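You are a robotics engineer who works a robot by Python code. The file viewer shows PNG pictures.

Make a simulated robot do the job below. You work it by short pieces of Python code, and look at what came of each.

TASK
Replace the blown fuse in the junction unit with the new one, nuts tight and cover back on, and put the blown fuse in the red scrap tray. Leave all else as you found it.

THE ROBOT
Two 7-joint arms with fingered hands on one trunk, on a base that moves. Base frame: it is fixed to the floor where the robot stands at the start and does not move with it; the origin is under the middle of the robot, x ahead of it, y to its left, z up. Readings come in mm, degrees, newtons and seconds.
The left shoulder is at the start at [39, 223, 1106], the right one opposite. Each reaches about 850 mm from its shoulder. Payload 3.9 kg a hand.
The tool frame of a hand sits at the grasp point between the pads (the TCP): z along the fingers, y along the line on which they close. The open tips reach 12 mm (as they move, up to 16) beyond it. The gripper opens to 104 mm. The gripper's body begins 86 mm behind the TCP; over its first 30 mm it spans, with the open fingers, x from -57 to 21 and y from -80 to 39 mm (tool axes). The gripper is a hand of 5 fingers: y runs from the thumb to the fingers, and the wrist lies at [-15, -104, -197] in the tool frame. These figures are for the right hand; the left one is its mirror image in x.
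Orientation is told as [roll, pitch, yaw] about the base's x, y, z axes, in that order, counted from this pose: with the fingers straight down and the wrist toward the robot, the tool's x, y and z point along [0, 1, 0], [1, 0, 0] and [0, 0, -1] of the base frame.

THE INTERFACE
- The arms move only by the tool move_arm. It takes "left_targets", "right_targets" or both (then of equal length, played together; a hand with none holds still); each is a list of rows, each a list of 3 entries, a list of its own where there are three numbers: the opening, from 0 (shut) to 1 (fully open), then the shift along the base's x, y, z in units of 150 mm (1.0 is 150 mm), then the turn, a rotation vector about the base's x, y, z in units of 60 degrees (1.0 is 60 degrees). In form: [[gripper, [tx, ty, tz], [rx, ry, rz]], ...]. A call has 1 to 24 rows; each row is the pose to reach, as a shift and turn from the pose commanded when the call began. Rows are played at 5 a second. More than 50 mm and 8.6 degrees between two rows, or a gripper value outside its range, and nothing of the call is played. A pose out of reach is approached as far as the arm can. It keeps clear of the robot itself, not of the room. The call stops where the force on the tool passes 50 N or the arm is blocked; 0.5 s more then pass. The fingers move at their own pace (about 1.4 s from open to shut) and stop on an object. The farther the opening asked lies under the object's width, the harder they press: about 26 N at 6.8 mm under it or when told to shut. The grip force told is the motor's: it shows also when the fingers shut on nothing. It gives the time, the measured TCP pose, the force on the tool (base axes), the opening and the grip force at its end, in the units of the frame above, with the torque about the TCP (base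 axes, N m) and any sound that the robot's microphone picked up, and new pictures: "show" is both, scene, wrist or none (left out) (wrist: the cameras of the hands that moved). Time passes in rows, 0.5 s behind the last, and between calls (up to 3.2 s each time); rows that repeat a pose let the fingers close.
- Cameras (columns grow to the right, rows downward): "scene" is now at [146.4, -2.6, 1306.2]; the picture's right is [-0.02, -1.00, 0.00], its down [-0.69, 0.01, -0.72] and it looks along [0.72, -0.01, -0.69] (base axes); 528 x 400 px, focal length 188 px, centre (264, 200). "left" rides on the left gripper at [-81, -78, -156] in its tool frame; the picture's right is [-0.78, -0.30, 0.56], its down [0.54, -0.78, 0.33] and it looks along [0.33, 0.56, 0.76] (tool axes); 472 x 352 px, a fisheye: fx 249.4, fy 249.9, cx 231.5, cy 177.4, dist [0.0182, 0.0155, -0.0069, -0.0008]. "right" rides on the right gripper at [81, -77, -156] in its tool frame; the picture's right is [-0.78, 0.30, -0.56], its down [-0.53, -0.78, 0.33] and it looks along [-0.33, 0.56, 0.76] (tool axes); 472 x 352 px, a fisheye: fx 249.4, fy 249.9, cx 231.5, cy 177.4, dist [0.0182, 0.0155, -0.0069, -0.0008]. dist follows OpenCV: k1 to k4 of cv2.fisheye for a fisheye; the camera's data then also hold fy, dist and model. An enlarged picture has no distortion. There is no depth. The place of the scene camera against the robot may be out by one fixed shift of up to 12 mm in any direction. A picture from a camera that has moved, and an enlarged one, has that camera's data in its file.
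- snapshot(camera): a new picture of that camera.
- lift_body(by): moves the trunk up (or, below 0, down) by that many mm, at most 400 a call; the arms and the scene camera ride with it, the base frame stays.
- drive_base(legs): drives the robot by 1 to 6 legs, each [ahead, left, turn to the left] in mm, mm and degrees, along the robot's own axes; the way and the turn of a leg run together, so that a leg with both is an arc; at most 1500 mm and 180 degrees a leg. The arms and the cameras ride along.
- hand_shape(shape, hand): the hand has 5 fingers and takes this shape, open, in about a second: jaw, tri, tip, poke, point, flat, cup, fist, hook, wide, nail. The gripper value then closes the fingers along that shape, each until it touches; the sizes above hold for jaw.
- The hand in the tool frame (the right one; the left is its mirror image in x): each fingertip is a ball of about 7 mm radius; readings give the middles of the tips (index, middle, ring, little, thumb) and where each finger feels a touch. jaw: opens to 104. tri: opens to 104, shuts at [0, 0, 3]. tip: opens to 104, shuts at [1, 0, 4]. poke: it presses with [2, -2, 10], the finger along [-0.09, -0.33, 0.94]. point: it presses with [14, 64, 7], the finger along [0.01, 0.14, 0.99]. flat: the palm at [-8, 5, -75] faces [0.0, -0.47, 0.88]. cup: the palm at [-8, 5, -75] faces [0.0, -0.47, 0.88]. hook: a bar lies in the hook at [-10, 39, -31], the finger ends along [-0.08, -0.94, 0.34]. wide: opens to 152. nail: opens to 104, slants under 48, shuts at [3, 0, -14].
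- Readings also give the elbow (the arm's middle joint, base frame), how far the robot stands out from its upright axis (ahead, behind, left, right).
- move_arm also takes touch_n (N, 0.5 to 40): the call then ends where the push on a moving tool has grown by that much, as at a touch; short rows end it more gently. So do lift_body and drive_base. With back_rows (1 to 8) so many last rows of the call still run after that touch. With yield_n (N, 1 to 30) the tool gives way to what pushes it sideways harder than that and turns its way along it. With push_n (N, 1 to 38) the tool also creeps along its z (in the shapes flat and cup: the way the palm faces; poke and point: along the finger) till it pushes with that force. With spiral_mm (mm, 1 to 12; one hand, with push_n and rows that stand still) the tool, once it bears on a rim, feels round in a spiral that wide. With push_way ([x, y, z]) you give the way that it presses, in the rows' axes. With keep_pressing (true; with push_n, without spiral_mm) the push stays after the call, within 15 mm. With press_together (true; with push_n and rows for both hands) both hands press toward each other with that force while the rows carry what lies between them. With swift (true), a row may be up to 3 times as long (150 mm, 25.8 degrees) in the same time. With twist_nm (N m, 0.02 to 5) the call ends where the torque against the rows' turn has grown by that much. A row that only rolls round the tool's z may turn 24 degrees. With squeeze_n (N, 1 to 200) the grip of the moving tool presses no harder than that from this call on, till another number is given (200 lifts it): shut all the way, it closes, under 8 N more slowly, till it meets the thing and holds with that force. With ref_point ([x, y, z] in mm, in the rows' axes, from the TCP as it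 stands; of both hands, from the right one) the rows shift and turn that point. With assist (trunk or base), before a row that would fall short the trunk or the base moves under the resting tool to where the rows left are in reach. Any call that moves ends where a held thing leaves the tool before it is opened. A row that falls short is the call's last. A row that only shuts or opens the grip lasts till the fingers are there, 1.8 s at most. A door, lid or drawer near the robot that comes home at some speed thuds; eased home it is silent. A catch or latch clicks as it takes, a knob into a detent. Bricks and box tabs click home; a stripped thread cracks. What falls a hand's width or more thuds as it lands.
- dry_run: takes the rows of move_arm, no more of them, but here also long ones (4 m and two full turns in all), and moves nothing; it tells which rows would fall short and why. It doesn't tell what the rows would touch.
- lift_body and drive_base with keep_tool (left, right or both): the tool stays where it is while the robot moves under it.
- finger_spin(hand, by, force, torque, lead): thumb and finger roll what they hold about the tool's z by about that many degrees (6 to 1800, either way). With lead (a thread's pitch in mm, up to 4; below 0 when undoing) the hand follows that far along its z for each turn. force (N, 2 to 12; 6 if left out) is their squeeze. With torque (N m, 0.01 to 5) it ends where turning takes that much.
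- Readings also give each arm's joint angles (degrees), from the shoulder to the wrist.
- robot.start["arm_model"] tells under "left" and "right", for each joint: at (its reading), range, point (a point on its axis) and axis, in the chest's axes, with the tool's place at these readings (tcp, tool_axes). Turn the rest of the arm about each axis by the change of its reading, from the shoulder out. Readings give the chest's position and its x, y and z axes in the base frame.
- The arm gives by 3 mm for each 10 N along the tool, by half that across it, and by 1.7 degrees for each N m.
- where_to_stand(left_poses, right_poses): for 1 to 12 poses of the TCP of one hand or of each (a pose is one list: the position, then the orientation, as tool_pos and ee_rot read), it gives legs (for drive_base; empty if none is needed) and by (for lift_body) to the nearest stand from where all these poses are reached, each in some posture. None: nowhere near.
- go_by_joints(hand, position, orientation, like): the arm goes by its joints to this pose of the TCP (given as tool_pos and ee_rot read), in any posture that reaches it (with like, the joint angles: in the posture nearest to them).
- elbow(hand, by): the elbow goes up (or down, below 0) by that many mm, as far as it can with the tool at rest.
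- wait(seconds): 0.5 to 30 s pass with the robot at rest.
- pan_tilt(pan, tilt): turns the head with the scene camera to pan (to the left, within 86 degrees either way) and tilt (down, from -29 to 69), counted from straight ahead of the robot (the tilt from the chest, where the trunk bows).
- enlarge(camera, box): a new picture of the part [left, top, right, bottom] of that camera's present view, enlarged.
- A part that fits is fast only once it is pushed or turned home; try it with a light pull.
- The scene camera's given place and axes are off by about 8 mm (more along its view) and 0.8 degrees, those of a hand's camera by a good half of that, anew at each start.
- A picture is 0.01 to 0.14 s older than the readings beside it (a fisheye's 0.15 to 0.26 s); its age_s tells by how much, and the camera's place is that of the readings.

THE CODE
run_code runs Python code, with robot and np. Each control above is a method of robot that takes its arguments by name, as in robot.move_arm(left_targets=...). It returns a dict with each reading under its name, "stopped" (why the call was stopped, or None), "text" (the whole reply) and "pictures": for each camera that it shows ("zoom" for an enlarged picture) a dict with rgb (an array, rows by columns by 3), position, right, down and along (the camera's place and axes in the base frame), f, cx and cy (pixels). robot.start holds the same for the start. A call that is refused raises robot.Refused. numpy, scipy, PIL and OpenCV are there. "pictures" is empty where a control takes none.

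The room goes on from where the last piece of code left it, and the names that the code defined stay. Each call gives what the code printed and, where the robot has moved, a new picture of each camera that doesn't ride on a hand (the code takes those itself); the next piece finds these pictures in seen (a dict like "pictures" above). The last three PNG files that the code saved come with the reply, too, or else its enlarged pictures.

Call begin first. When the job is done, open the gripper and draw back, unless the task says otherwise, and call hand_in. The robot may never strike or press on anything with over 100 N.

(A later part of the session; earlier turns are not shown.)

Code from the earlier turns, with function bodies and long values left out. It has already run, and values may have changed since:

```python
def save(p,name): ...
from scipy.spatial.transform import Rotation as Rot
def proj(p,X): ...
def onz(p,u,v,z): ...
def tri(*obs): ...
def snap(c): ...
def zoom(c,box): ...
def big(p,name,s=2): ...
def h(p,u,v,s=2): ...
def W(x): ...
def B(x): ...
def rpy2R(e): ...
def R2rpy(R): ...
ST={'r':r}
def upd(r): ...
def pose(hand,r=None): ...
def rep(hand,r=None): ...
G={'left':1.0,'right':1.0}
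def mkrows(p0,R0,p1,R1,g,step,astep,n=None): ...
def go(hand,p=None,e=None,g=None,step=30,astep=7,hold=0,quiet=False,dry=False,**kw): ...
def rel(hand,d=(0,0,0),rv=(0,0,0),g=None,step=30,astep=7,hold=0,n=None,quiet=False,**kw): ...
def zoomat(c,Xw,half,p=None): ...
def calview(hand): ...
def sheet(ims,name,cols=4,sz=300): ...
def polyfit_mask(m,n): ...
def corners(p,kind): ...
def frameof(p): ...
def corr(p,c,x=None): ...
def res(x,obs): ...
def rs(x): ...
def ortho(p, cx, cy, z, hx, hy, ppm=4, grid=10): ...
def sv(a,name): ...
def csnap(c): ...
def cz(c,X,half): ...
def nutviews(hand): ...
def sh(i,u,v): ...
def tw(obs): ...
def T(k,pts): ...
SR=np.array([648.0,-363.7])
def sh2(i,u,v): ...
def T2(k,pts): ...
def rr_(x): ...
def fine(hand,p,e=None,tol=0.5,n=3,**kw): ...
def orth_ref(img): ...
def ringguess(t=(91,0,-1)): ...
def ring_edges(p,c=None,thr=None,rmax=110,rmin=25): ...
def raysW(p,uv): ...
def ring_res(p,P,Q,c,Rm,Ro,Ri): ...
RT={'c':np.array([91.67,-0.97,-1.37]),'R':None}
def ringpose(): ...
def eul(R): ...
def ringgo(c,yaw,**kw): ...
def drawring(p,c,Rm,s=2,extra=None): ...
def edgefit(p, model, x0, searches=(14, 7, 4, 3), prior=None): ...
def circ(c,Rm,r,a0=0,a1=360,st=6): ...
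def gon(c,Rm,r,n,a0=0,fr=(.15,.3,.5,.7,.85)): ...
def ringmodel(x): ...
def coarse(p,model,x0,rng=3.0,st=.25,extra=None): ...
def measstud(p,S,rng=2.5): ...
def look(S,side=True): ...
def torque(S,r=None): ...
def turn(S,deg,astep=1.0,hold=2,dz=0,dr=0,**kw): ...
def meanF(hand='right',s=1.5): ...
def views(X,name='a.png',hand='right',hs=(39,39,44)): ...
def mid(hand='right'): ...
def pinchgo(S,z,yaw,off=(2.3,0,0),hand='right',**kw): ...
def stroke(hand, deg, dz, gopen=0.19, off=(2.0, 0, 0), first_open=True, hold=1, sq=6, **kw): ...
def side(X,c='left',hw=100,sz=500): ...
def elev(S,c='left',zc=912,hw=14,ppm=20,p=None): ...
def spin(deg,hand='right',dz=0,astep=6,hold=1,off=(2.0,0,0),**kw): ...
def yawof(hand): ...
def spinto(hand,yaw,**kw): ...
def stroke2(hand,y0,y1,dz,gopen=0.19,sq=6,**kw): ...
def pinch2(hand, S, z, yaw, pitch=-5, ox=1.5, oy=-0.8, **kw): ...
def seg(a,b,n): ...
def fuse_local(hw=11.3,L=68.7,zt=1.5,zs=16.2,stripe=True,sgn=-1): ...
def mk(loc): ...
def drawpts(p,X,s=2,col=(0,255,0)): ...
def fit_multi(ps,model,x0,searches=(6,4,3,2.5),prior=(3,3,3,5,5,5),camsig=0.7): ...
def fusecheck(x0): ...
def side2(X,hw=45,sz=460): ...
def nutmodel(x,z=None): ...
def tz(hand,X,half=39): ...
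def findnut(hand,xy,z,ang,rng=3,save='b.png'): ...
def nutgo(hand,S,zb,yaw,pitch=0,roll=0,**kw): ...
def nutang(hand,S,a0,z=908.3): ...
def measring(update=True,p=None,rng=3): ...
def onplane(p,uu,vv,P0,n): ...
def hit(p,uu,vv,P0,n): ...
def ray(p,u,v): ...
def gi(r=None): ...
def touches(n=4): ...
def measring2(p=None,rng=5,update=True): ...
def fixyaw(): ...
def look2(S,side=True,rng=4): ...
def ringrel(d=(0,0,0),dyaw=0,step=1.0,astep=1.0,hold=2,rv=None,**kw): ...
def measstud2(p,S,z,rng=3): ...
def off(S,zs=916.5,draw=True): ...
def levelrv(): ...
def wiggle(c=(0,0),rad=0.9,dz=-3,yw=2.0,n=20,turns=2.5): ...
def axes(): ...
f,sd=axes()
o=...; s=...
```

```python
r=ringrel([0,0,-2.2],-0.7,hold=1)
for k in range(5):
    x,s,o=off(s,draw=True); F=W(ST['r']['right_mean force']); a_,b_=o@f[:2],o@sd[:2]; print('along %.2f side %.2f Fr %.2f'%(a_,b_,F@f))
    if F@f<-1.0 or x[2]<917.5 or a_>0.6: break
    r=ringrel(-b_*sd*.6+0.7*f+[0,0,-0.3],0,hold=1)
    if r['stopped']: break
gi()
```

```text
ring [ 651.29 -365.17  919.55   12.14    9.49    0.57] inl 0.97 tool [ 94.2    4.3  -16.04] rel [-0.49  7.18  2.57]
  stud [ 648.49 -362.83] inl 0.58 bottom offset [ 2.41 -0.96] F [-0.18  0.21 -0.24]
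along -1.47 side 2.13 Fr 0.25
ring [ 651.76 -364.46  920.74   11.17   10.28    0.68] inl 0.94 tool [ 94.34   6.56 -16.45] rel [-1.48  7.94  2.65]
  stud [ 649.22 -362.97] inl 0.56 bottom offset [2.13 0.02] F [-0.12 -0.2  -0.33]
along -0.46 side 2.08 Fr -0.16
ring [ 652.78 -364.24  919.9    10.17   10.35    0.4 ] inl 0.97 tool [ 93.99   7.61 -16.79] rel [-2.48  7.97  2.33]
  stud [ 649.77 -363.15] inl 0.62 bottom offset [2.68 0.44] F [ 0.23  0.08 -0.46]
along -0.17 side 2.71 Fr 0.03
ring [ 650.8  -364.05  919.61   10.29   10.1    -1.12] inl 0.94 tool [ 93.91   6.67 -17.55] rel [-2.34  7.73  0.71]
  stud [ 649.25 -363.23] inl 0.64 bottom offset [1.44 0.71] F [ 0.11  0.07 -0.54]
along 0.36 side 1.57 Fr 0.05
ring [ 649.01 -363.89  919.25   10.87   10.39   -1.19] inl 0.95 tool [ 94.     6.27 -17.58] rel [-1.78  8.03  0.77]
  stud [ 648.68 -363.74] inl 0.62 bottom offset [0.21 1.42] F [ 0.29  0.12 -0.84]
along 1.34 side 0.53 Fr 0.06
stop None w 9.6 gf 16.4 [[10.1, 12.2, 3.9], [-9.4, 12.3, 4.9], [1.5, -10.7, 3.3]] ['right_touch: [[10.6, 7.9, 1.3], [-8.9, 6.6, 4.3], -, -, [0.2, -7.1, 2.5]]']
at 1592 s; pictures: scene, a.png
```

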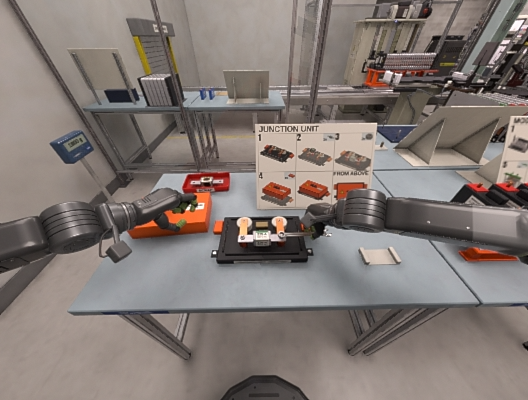

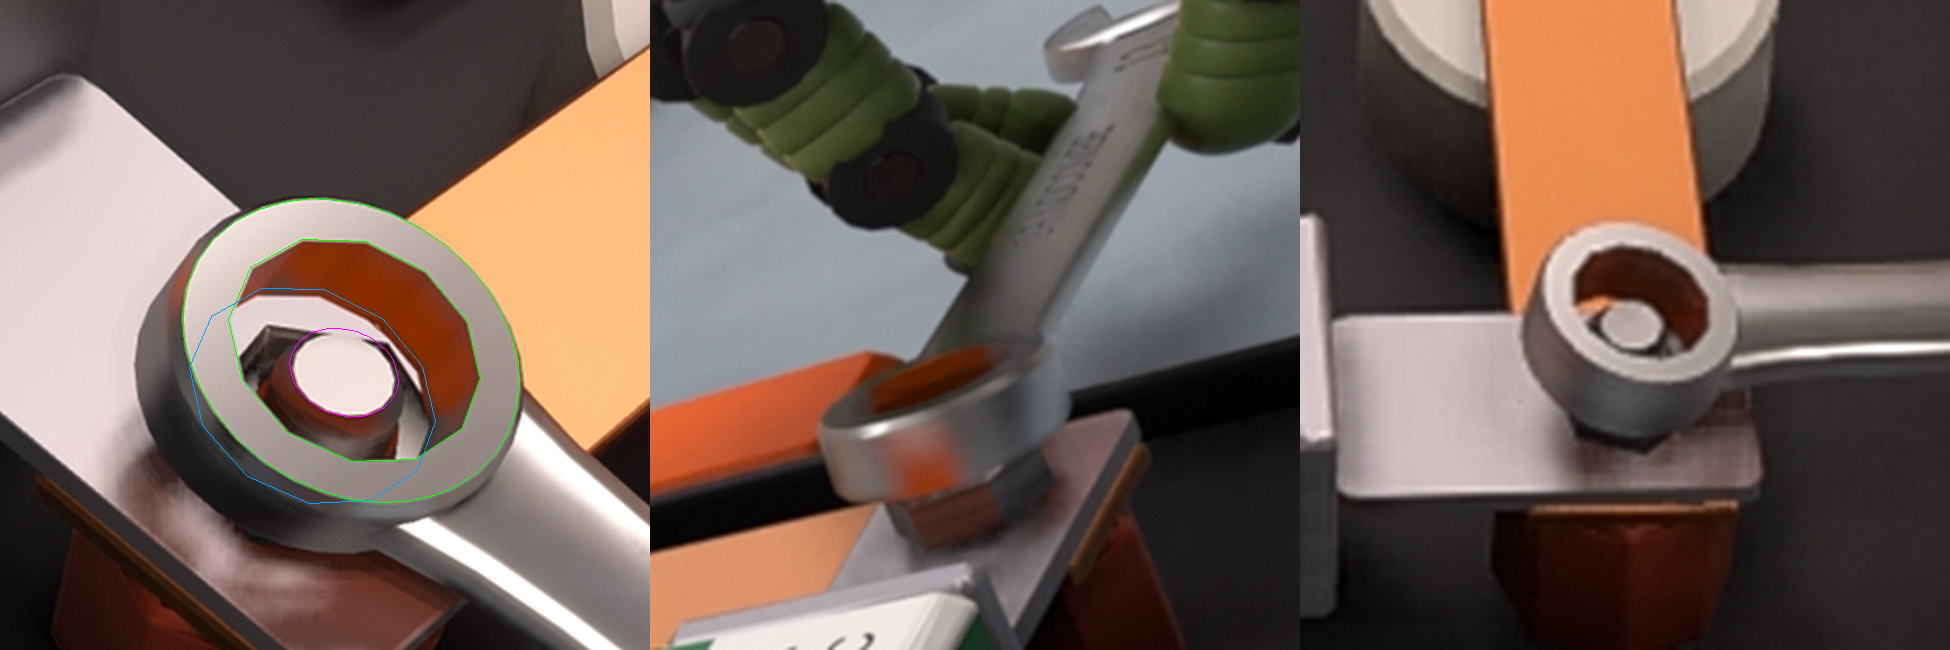

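```python
def measstud2(p,S,z,rng=3):
    m=lambda x:circ(np.r_[x[:2],z],np.eye(3),2.95,st=8)
    x=coarse(p,m,S,rng,.2); x,q=edgefit(p,m,x,(4,3,2.5)); return x,q
def st(draw=False):
    global s
    x,s,o=off(s,draw=draw); F=W(ST['r']['right_mean force']); a_,b_=o@f[:2],o@sd[:2]; print('    => z %.2f along %.2f side %.2f Fr %.2f Fz %.2f'%(x[2],a_,b_,F@f,F[2])); return x,a_,b_,F
f,sd=axes()
r=ringrel(-3.0*f-0.3*sd+[0,0,-0.8],0,step=.7,hold=1)
for k in range(5):
    x,a_,b_,F=st(True)
    if abs(b_)<0.4 and -2.4<a_<-0.9: break
    r=ringrel(-b_*sd*.8+(-1.6-a_)*f*.7+[0,0,-0.2],0,step=.5,hold=1)
    if r['stopped']: break
gi()
```

```text
ring [ 649.09 -366.41  917.71   10.45    9.72   -1.23] inl 0.96 tool [ 94.14   6.88 -16.51] rel [-2.18  7.35  0.71]
  stud [ 648.63 -363.19] inl 1.00 bottom offset [ 0.38 -1.74] F [-0.07  0.15 -0.91]
    => z 917.71 along -1.78 side 0.04 Fr 0.16 Fz -0.91
stop None w 9.6 gf 16.0 [[10.1, 12.2, 3.9], [-9.4, 12.3, 4.9], [1.5, -10.7, 3.3]] ['right_touch: [[10.3, 7.5, 1.6], [-9.0, 7.3, 4.4], -, -, [-0.1, -7.6, 2.4]]']
at 1593 s; pictures: scene, a.png
```

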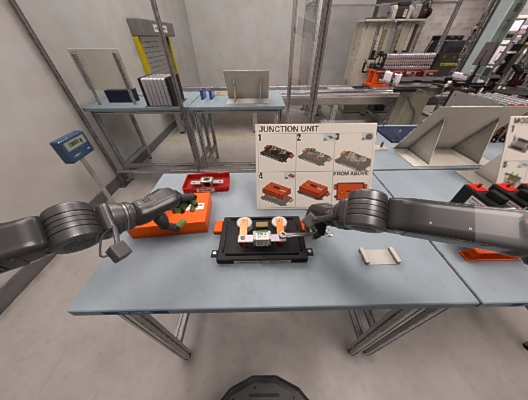

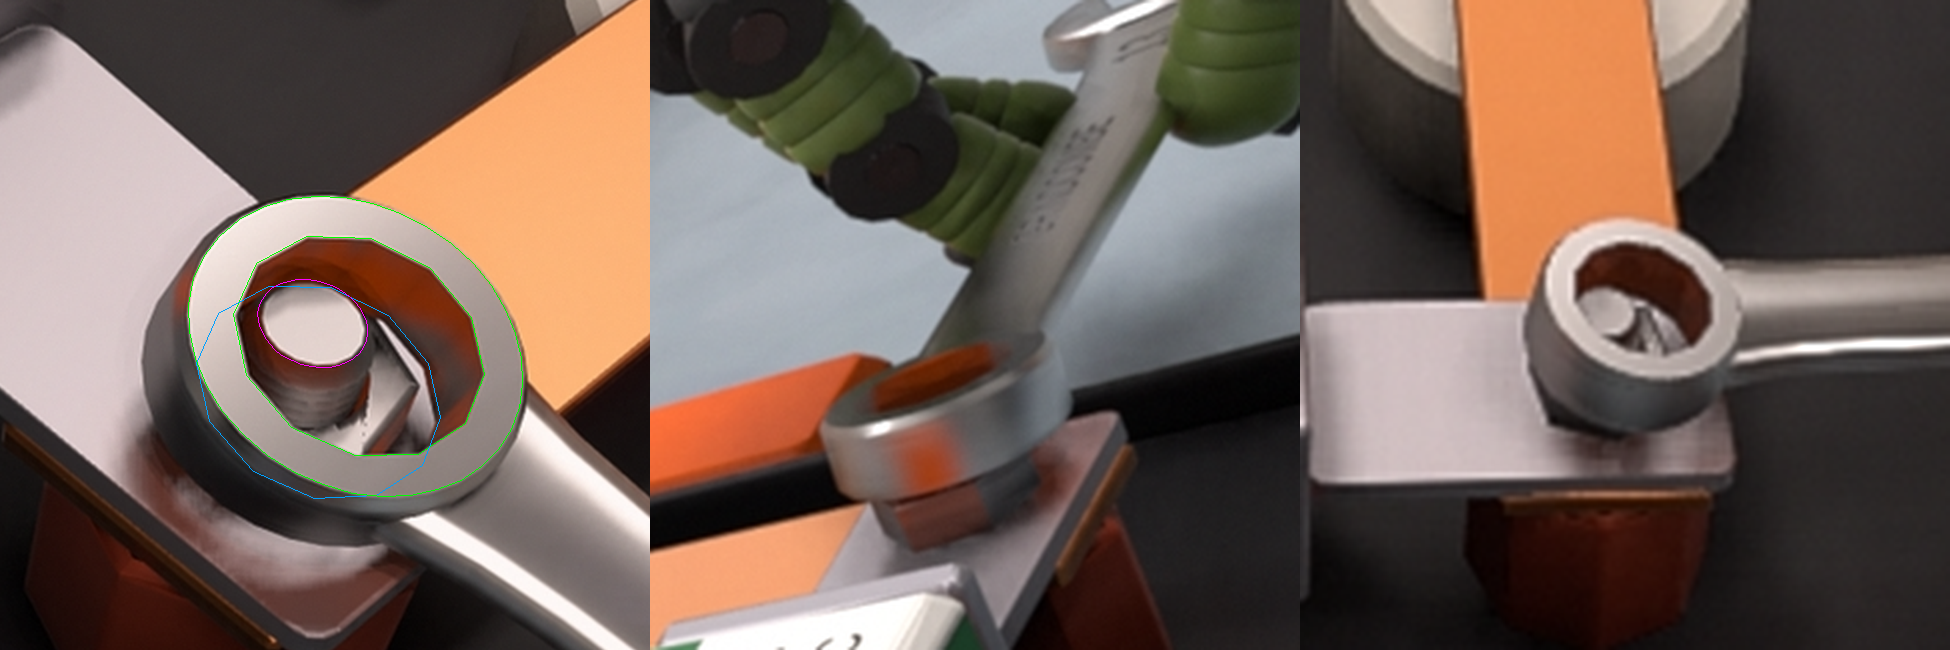

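```python
r=ringrel(2.6*f+[0,0,-1.2],0,step=.4,hold=1)
x,a_,b_,F=st(True); gi()
```

```text
ring [ 649.59 -365.35  919.25   10.35   10.87   -1.45] inl 0.93 tool [ 93.41   7.5  -18.57] rel [-2.32  8.5   0.49]
  stud [ 649.05 -363.34] inl 0.98 bottom offset [ 0.46 -0.35] F [ 0.64 -0.34 -0.8 ]
    => z 919.25 along -0.44 side 0.39 Fr -0.46 Fz -0.80
stop None w 9.7 gf 15.9 [[7.7, 12.6, 4.1], [-9.4, 12.3, 4.9], [0.5, -10.8, 2.2]] ['right_touch: [[9.3, 8.2, 1.6], [-8.9, 6.8, 3.8], -, -, [0.1, -6.7, 3.4]]']
at 1596 s; pictures: scene, a.png
```

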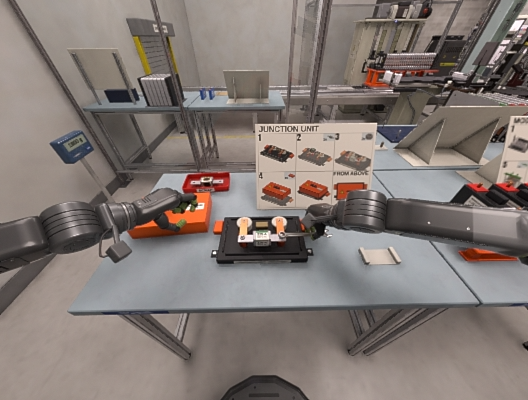

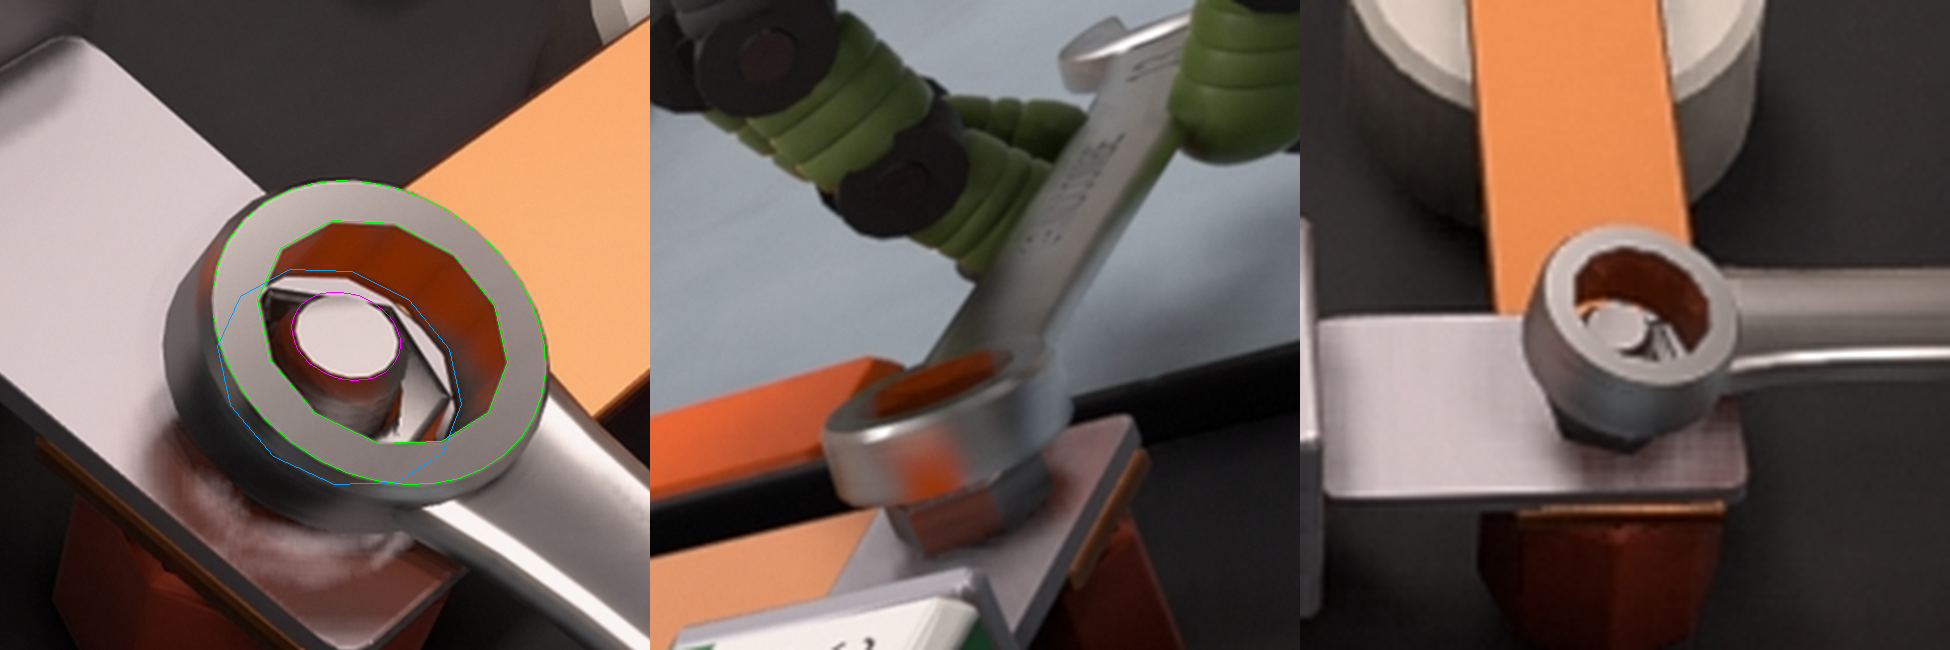

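```python
def botrel(d,rv,step=.5,astep=.6,hold=1):
    p,R=pose('right'); c,Rm=ringpose(); v=c-8.7*Rm[:,2]-p
    return rel('right',d,rv,step=step,astep=astep,hold=hold,ref_point=B(v).tolist(),quiet=True)
r=botrel(0.5*f+[0,0,-1.2],-4.5*sd)
x,a_,b_,F=st(True); gi()
```

```text
ring [ 646.78 -363.77  922.27   10.7    12.28   -0.47] inl 0.78 tool [ 92.71   6.19 -24.01] rel [-2.08 14.32  1.34]
  stud [ 649.42 -363.38] inl 0.51 bottom offset [-1.29  1.42] F [ 0.13  0.01 -1.  ]
    => z 922.27 along 1.63 side -1.00 Fr -0.02 Fz -1.00
stop None w 9.7 gf 16.7 [[9.1, 11.2, 4.0], [-9.4, 12.3, 4.9], [0.5, -10.8, 2.2]] ['right_touch: [[7.9, 8.2, 0.8], [-8.4, 7.3, 4.1], -, -, [-0.1, -5.9, 1.9]]']
at 1598 s; pictures: scene, a.png
```

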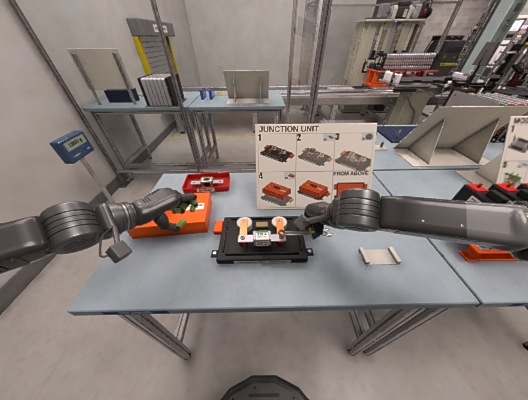

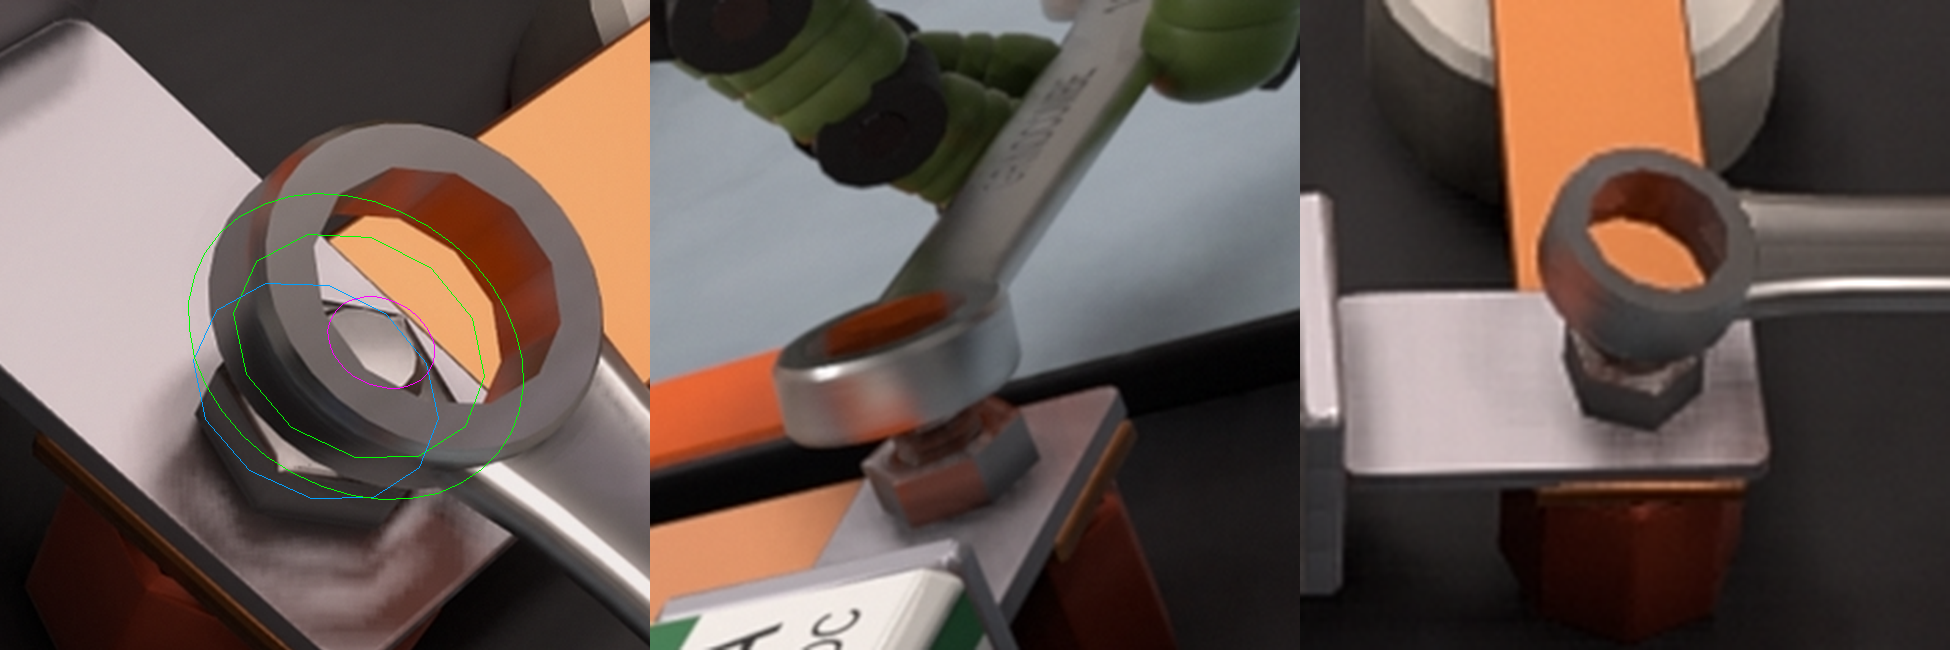

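```python
r=rel('right',[0,0,4],squeeze_n=9,step=4,quiet=True); gi()
upd(robot.wait(seconds=.5))
p_,R_=pose('right'); Rn=Rot.from_euler('ZXY',[10.5,13,0],degrees=True).as_matrix()
RT['c']=R_.T@(np.array([651,-366,931.])-p_); RT['R']=R_.T@Rn
p,x=measring2(rng=6); sv(drawring(p,*ringpose()),'a.png'); gi()
```

```text
stop None w 10.2 gf 10.4 [[9.0, 11.8, 3.9], [-9.4, 12.3, 4.9], [0.1, -11.2, 2.3]] ['right_touch: [[7.9, 7.8, 1.4], [-8.2, 8.0, 4.3], -, -, [-0.2, -5.7, 1.3]]']
ring [ 650.1  -365.5   928.44    9.77   10.63   -5.07] inl 0.93 tool [ 91.19   7.84 -25.97] rel [-2.97 12.65 -3.23]
stop None w 10.0 gf 9.3 [[8.2, 11.0, 3.3], [-9.4, 12.3, 4.9], [0.5, -12.0, 3.5]] ['right_touch: [[8.1, 8.2, -0.2], [-9.2, 6.2, 3.6], -, -, [-1.0, -6.3, 1.9]]']
at 1600 s; pictures: scene, a.png
```

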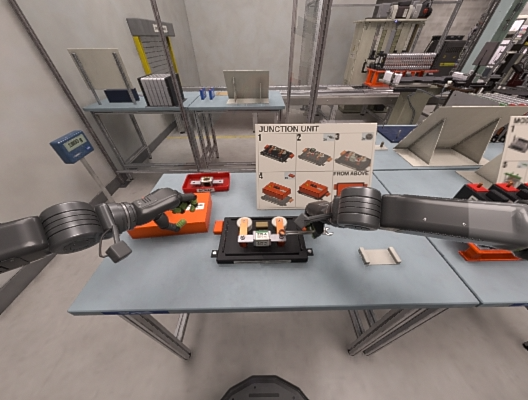

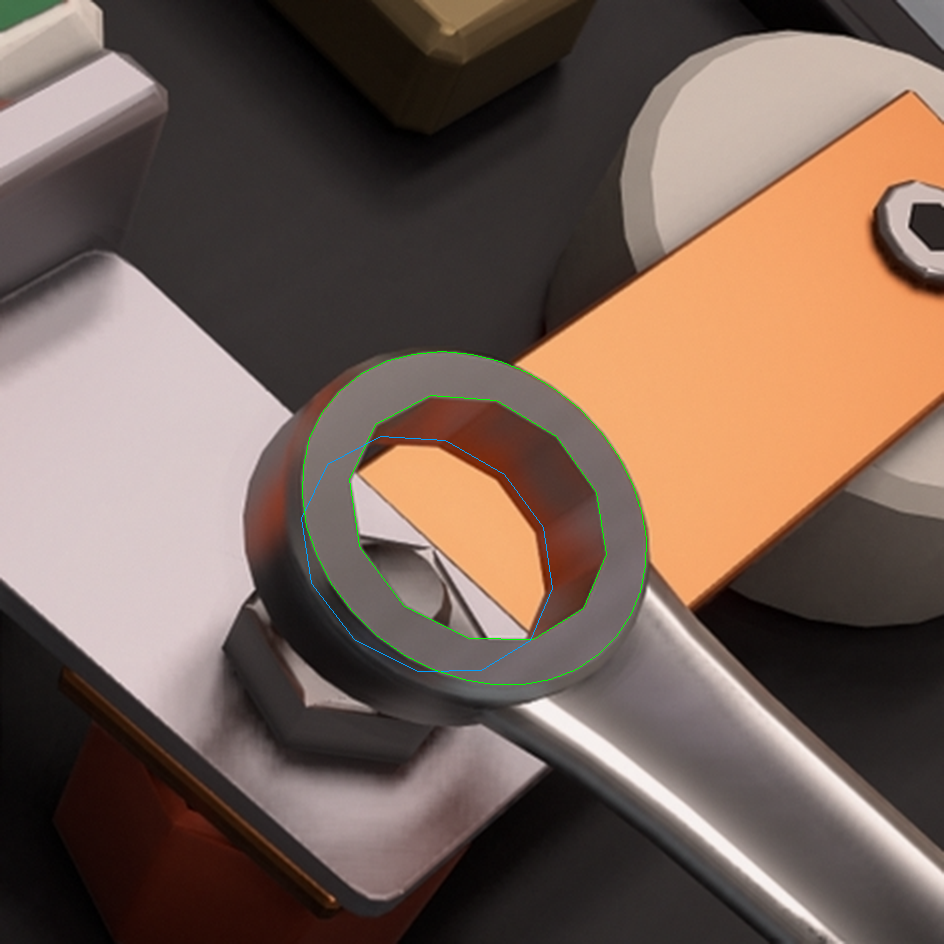

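```python
r=ringgo([635,-460,925],4,step=22,astep=4,quiet=True); gi()
if not r['stopped']:
    r=ringgo([613.5,-572,884],-0.5,step=22,astep=4,hold=1); gi()
if not r['stopped']:
    upd(robot.wait(seconds=.5)); p,x=measring2(rng=6); gi()
    q=tz('right',np.array([612,-620,870.]),90); big(q,'a.png'); big(cz('scene',np.array([612,-640,870.]),90),'b.png')
```

```text
stop None w 10.0 gf 8.9 [[8.3, 12.1, 3.9], [-9.4, 12.3, 4.9], [0.5, -12.0, 3.5]] ['right_touch: [[8.8, 8.1, 0.0], [-9.3, 6.5, 4.0], -, -, [-0.5, -5.4, 2.1]]']
right t 1603.8 p [ 609.19 -666.76  878.8 ] rpy [-12.3   3.8   2.6] F [ 0.14 -0.17 -0.4 ] M [-0.01 -0.03  0.  ] w 9.4 gf 8.9 stop None
    right_touch: [[9.2, 7.7, 1.0], [-9.5, 8.2, 4.2], -, -, [-1.2, -6.7, 1.4]]
    right joints allow a turn about the tool's z of: [320.0, -20.0]
stop None w 9.4 gf 8.9 [[9.1, 11.7, 3.8], [-9.4, 12.3, 4.9], [0.5, -12.0, 3.5]] ['right_touch: [[9.2, 7.7, 1.0], [-9.5, 8.2, 4.2], -, -, [-1.2, -6.7, 1.4]]']
ring [ 614.68 -571.62  884.82   -0.39    0.5     0.59] inl 0.96 tool [ 91.28   8.98 -26.55] rel [-2.92 12.77 -2.59]
stop None w 9.4 gf 9.0 [[9.1, 11.7, 3.8], [-9.4, 12.3, 4.9], [0.5, -12.0, 3.5]] ['right_touch: [[8.3, 8.6, -0.7], [-9.1, 7.5, 3.6], -, -, [-1.0, -6.5, 2.2]]']
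at 1604 s; pictures: scene, a.png, b.png
```

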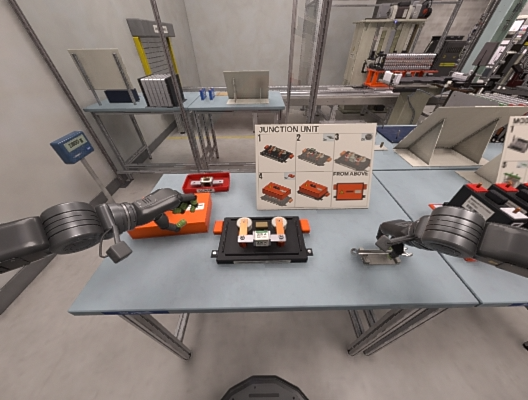

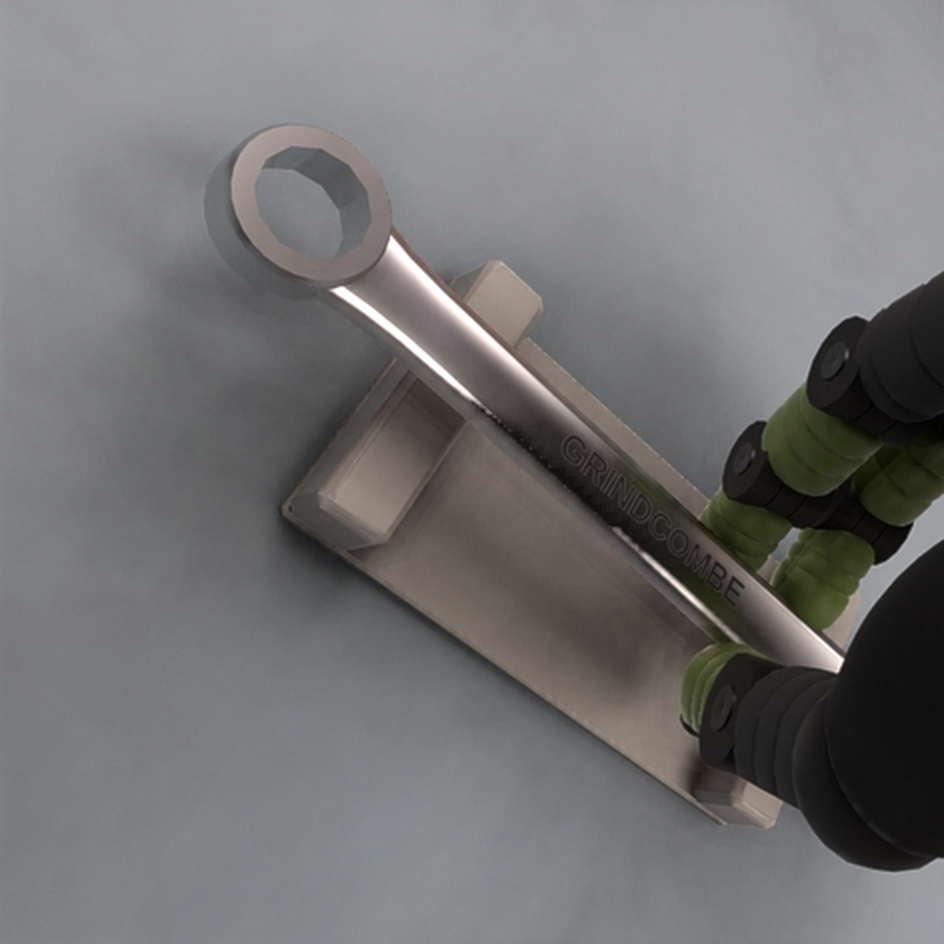

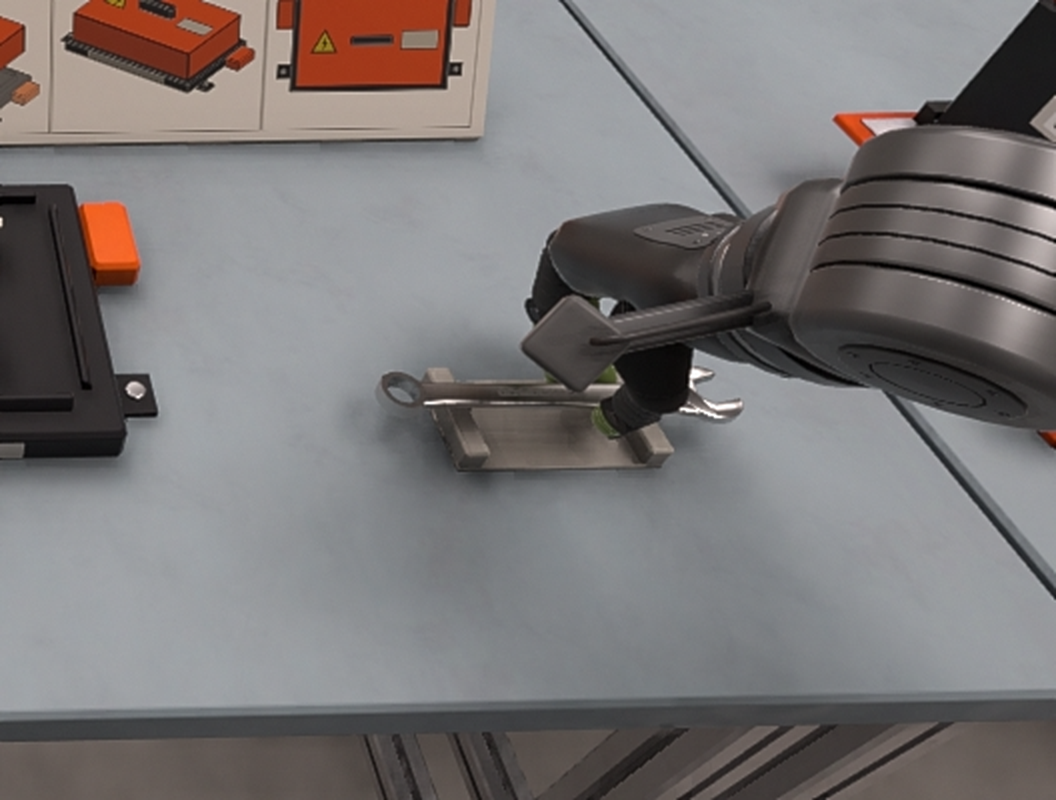

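```python
r=rel('right',[-1,2.5,-6],step=3,quiet=True); gi()
r=rel('right',[0,0,-9],step=1,touch_n=1.5); gi()
upd(robot.wait(seconds=.5)); p,x=measring2(rng=6); print(W(ST['r']['right_mean force']))
big(tz('right',np.array([612,-620,870.]),90),'a.png'); big(cz('scene',np.array([612,-640,870.]),90),'b.png')
```

```text
stop None w 9.4 gf 9.3 [[9.1, 11.7, 3.8], [-9.4, 12.3, 4.9], [0.5, -12.0, 3.5]] ['right_touch: [[8.9, 8.0, -0.1], [-9.7, 7.3, 3.5], -, -, [-1.3, -5.5, 1.6]]']
right t 1606.9 p [ 608.17 -663.67  870.1 ] rpy [-12.3   3.9   2.6] F [ 0.15 -0.4   0.3 ] M [-0.04  0.02 -0.02] w 9.4 gf 9.1 stop stopped in row 5 (right hand): the force on the tool changed by as much as was asked; the commanded pose now lies on the row's line, as far along as the tool got
    right_touch: [[9.8, 8.2, 0.0], [-8.5, 8.2, 4.3], -, -, [-0.6, -5.3, 1.8]]
    right joints allow a turn about the tool's z of: [320.0, -20.0]
    stopped in row 5 (right hand): the force on the tool changed by as much as was asked; the commanded pose now lies on the row's line, as far along as the tool got
stop stopped in row 5 (right hand): the force on the tool changed by as much as was asked; the commanded pose now lies on the row's line, as far along as the tool got w 9.4 gf 9.1 [[9.1, 11.7, 3.8], [-9.4, 12.3, 4.9], [0.5, -12.0, 3.5]] ['right_touch: [[9.8, 8.2, 0.0], [-8.5, 8.2, 4.3], -, -, [-0.6, -5.3, 1.8]]']
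ring [ 613.9  -568.6   873.97   -1.11   -0.33    0.73] inl 0.98 tool [ 91.73   9.73 -24.96] rel [-3.81 12.19 -2.35]
[0.08 0.01 0.58]
at 1607 s; pictures: scene, a.png, b.png
```

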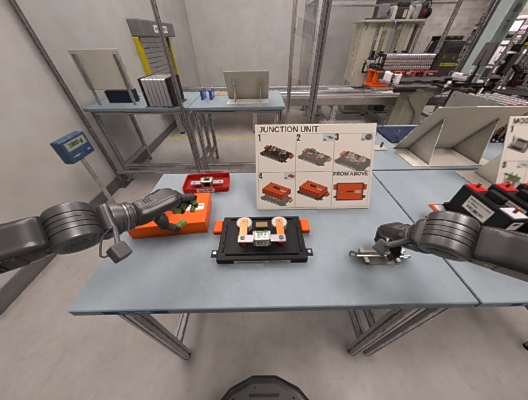

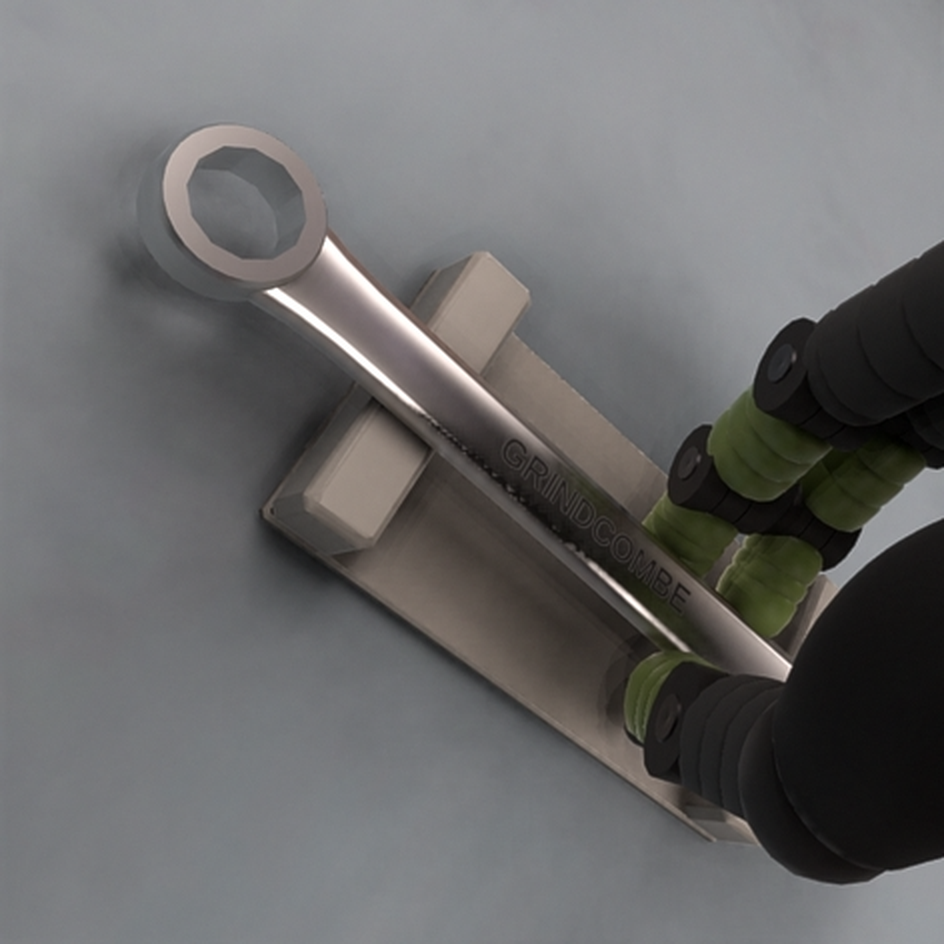

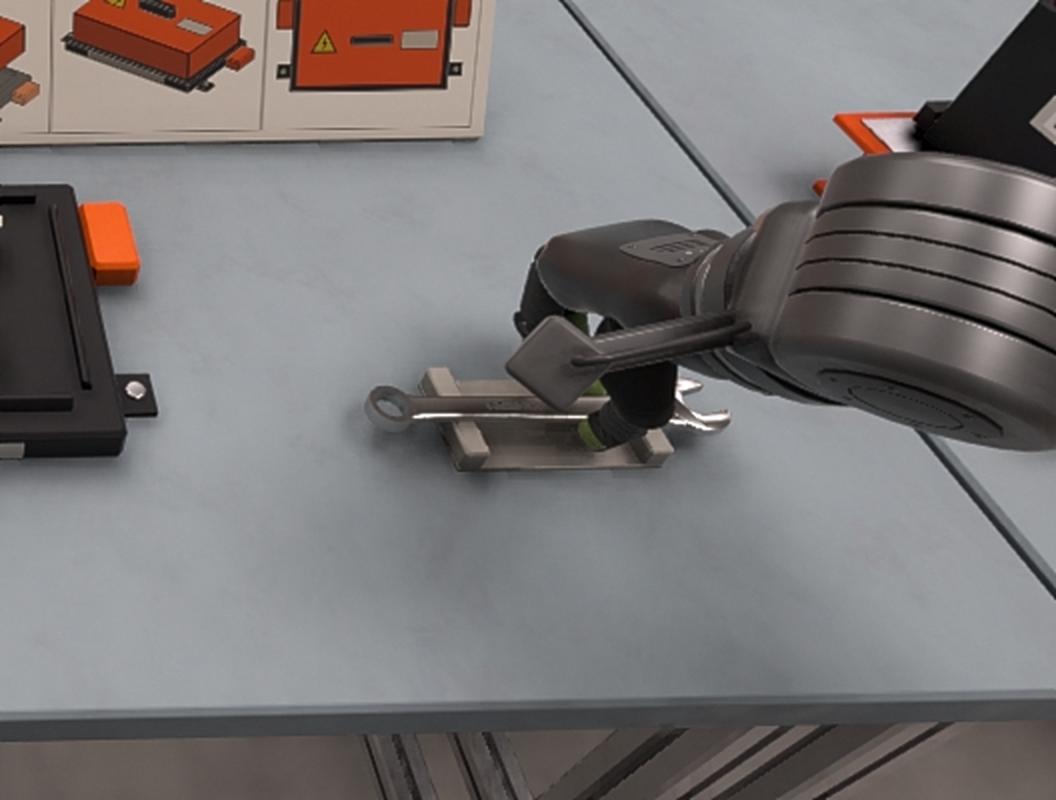

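```python
r=rel('right',g=0.14,hold=2,quiet=True); gi()
r=rel('right',g=0.28,hold=3,quiet=True); gi()
r=rel('right',[0,0,30],step=6,quiet=True); gi()
r=go('right',[612,-660,900],[0,0,-1],hold=2)
upd(robot.wait(seconds=.5))
p_,R_=pose('right'); RT['c']=R_.T@(np.array([613.5,-568.6,873.])-p_); RT['R']=R_.T@Rot.from_euler('ZXY',[-1,0,0],degrees=True).as_matrix()
p,x=measring2(rng=5)
big(tz('right',np.array([612,-620,870.]),90),'a.png'); big(cz('scene',np.array([612,-640,870.]),90),'b.png')
```

```text
stop None w 12.8 gf 0.1 [[9.2, 13.2, 3.7], [-8.9, 13.6, 3.8], [0.2, -13.3, 3.9]] ['right_touch: [-, [-7.4, 7.0, 4.0], -, -, [-0.6, -6.3, 1.9]]']
stop None w 29.7 gf 0.1 [[9.3, 20.7, 4.2], [-9.2, 21.3, 4.2], [-0.1, -23.8, 2.4]] []
stop None w 29.7 gf 0.0 [[9.3, 20.7, 4.2], [-9.2, 21.3, 4.2], [-0.1, -23.8, 2.4]] []
right t 1612.1 p [ 611.29 -659.92  899.8 ] rpy [-0.1 -0.2 -0.9] F [-0.04  0.89  0.1 ] M [0.02 0.02 0.  ] w 29.7 gf 0.1 stop None
    right joints allow a turn about the tool's z of: [320.0, -20.0]
ring [ 613.31 -568.57  875.19   -1.     -0.24    2.07] inl 1.00 tool [91.41  0.59 24.3 ] rel [-0.1  -0.04  2.27]
at 1613 s; pictures: scene, a.png, b.png
```

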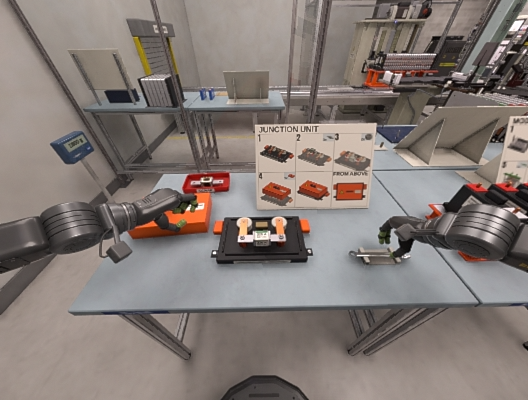

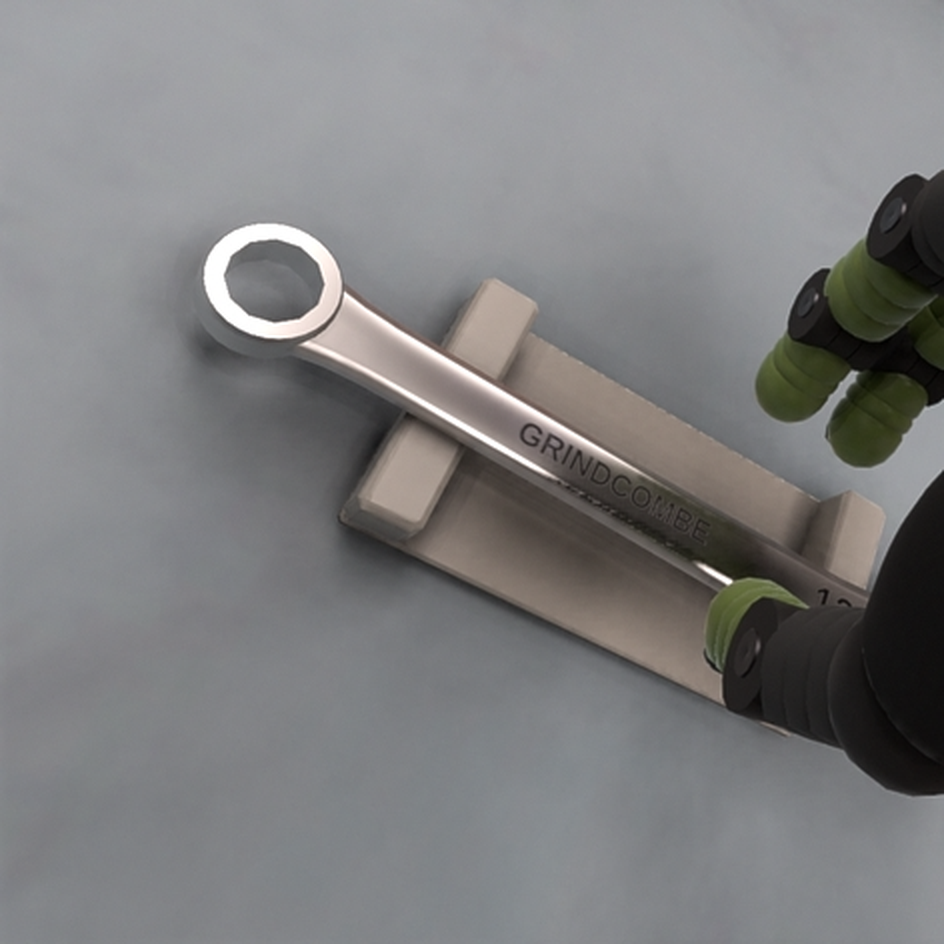

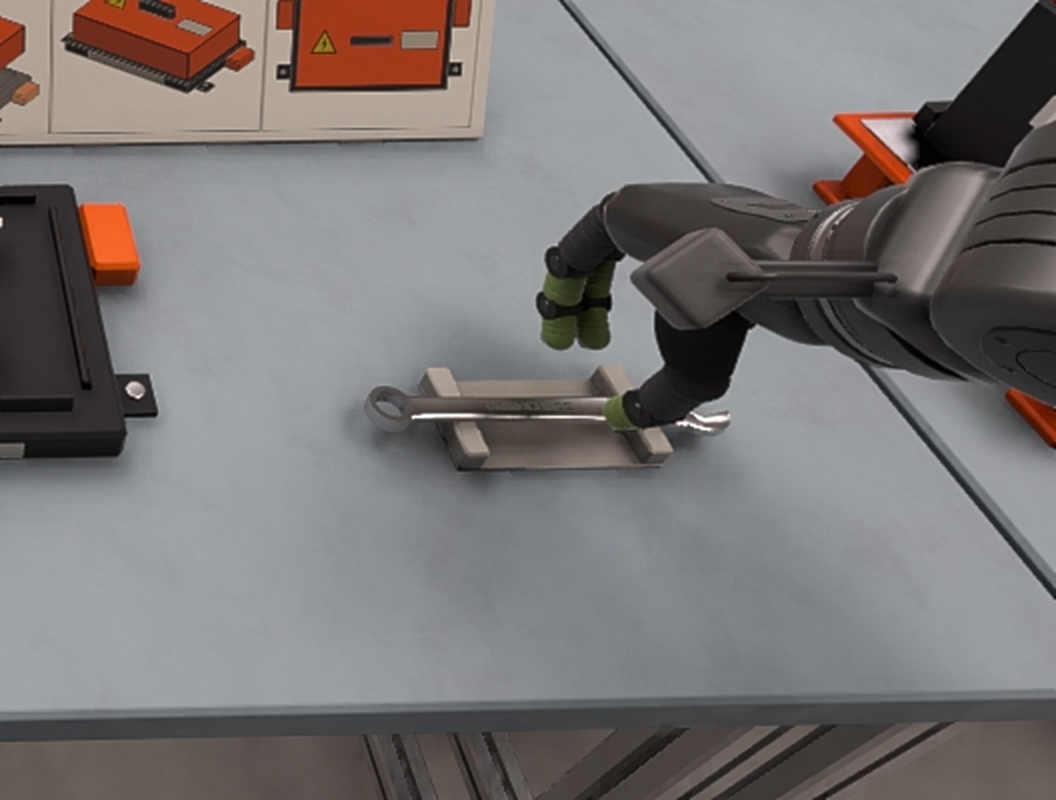

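```python
r=go('right',[630,-560,965],[0,0,10],quiet=True)
r=upd(robot.hand_shape(shape='nail',hand='right')); G['right']=1.0
r=rel('right',g=0.21,hold=6,quiet=True)
r=pinch2('right',SR,965,41,quiet=True); print(r['stopped'])
r=pinch2('right',SR,922,41,step=12,hold=2); print(r['right_fingertips'])
upd(robot.wait(seconds=.5))
xn,im=nutang('right',SR,12.5); sv(im,'b.png')
VA,VC,VB=views(np.r_[SR,912.])
```

```text
None
right t 1622.1 p [ 650.67 -365.43  916.8 ] rpy [-0.1 -5.  41.2] F [ 0.14 -0.17  0.4 ] M [ 0.03 -0.01 -0.03] w 22.5 gf 0.1 stop None
    right joints allow a turn about the tool's z of: [330.0, -10.0]
[[3.2, 18.4, -13.5], [-9.3, -4.1, -46.6], [-24.9, -6.2, -56.6], [-35.7, -8.3, -61.9], [2.4, -19.0, -15.2]]
nut [ 648.87 -361.67   15.34] q 0.64
at 1623 s; pictures: scene, b.png, a.png
```

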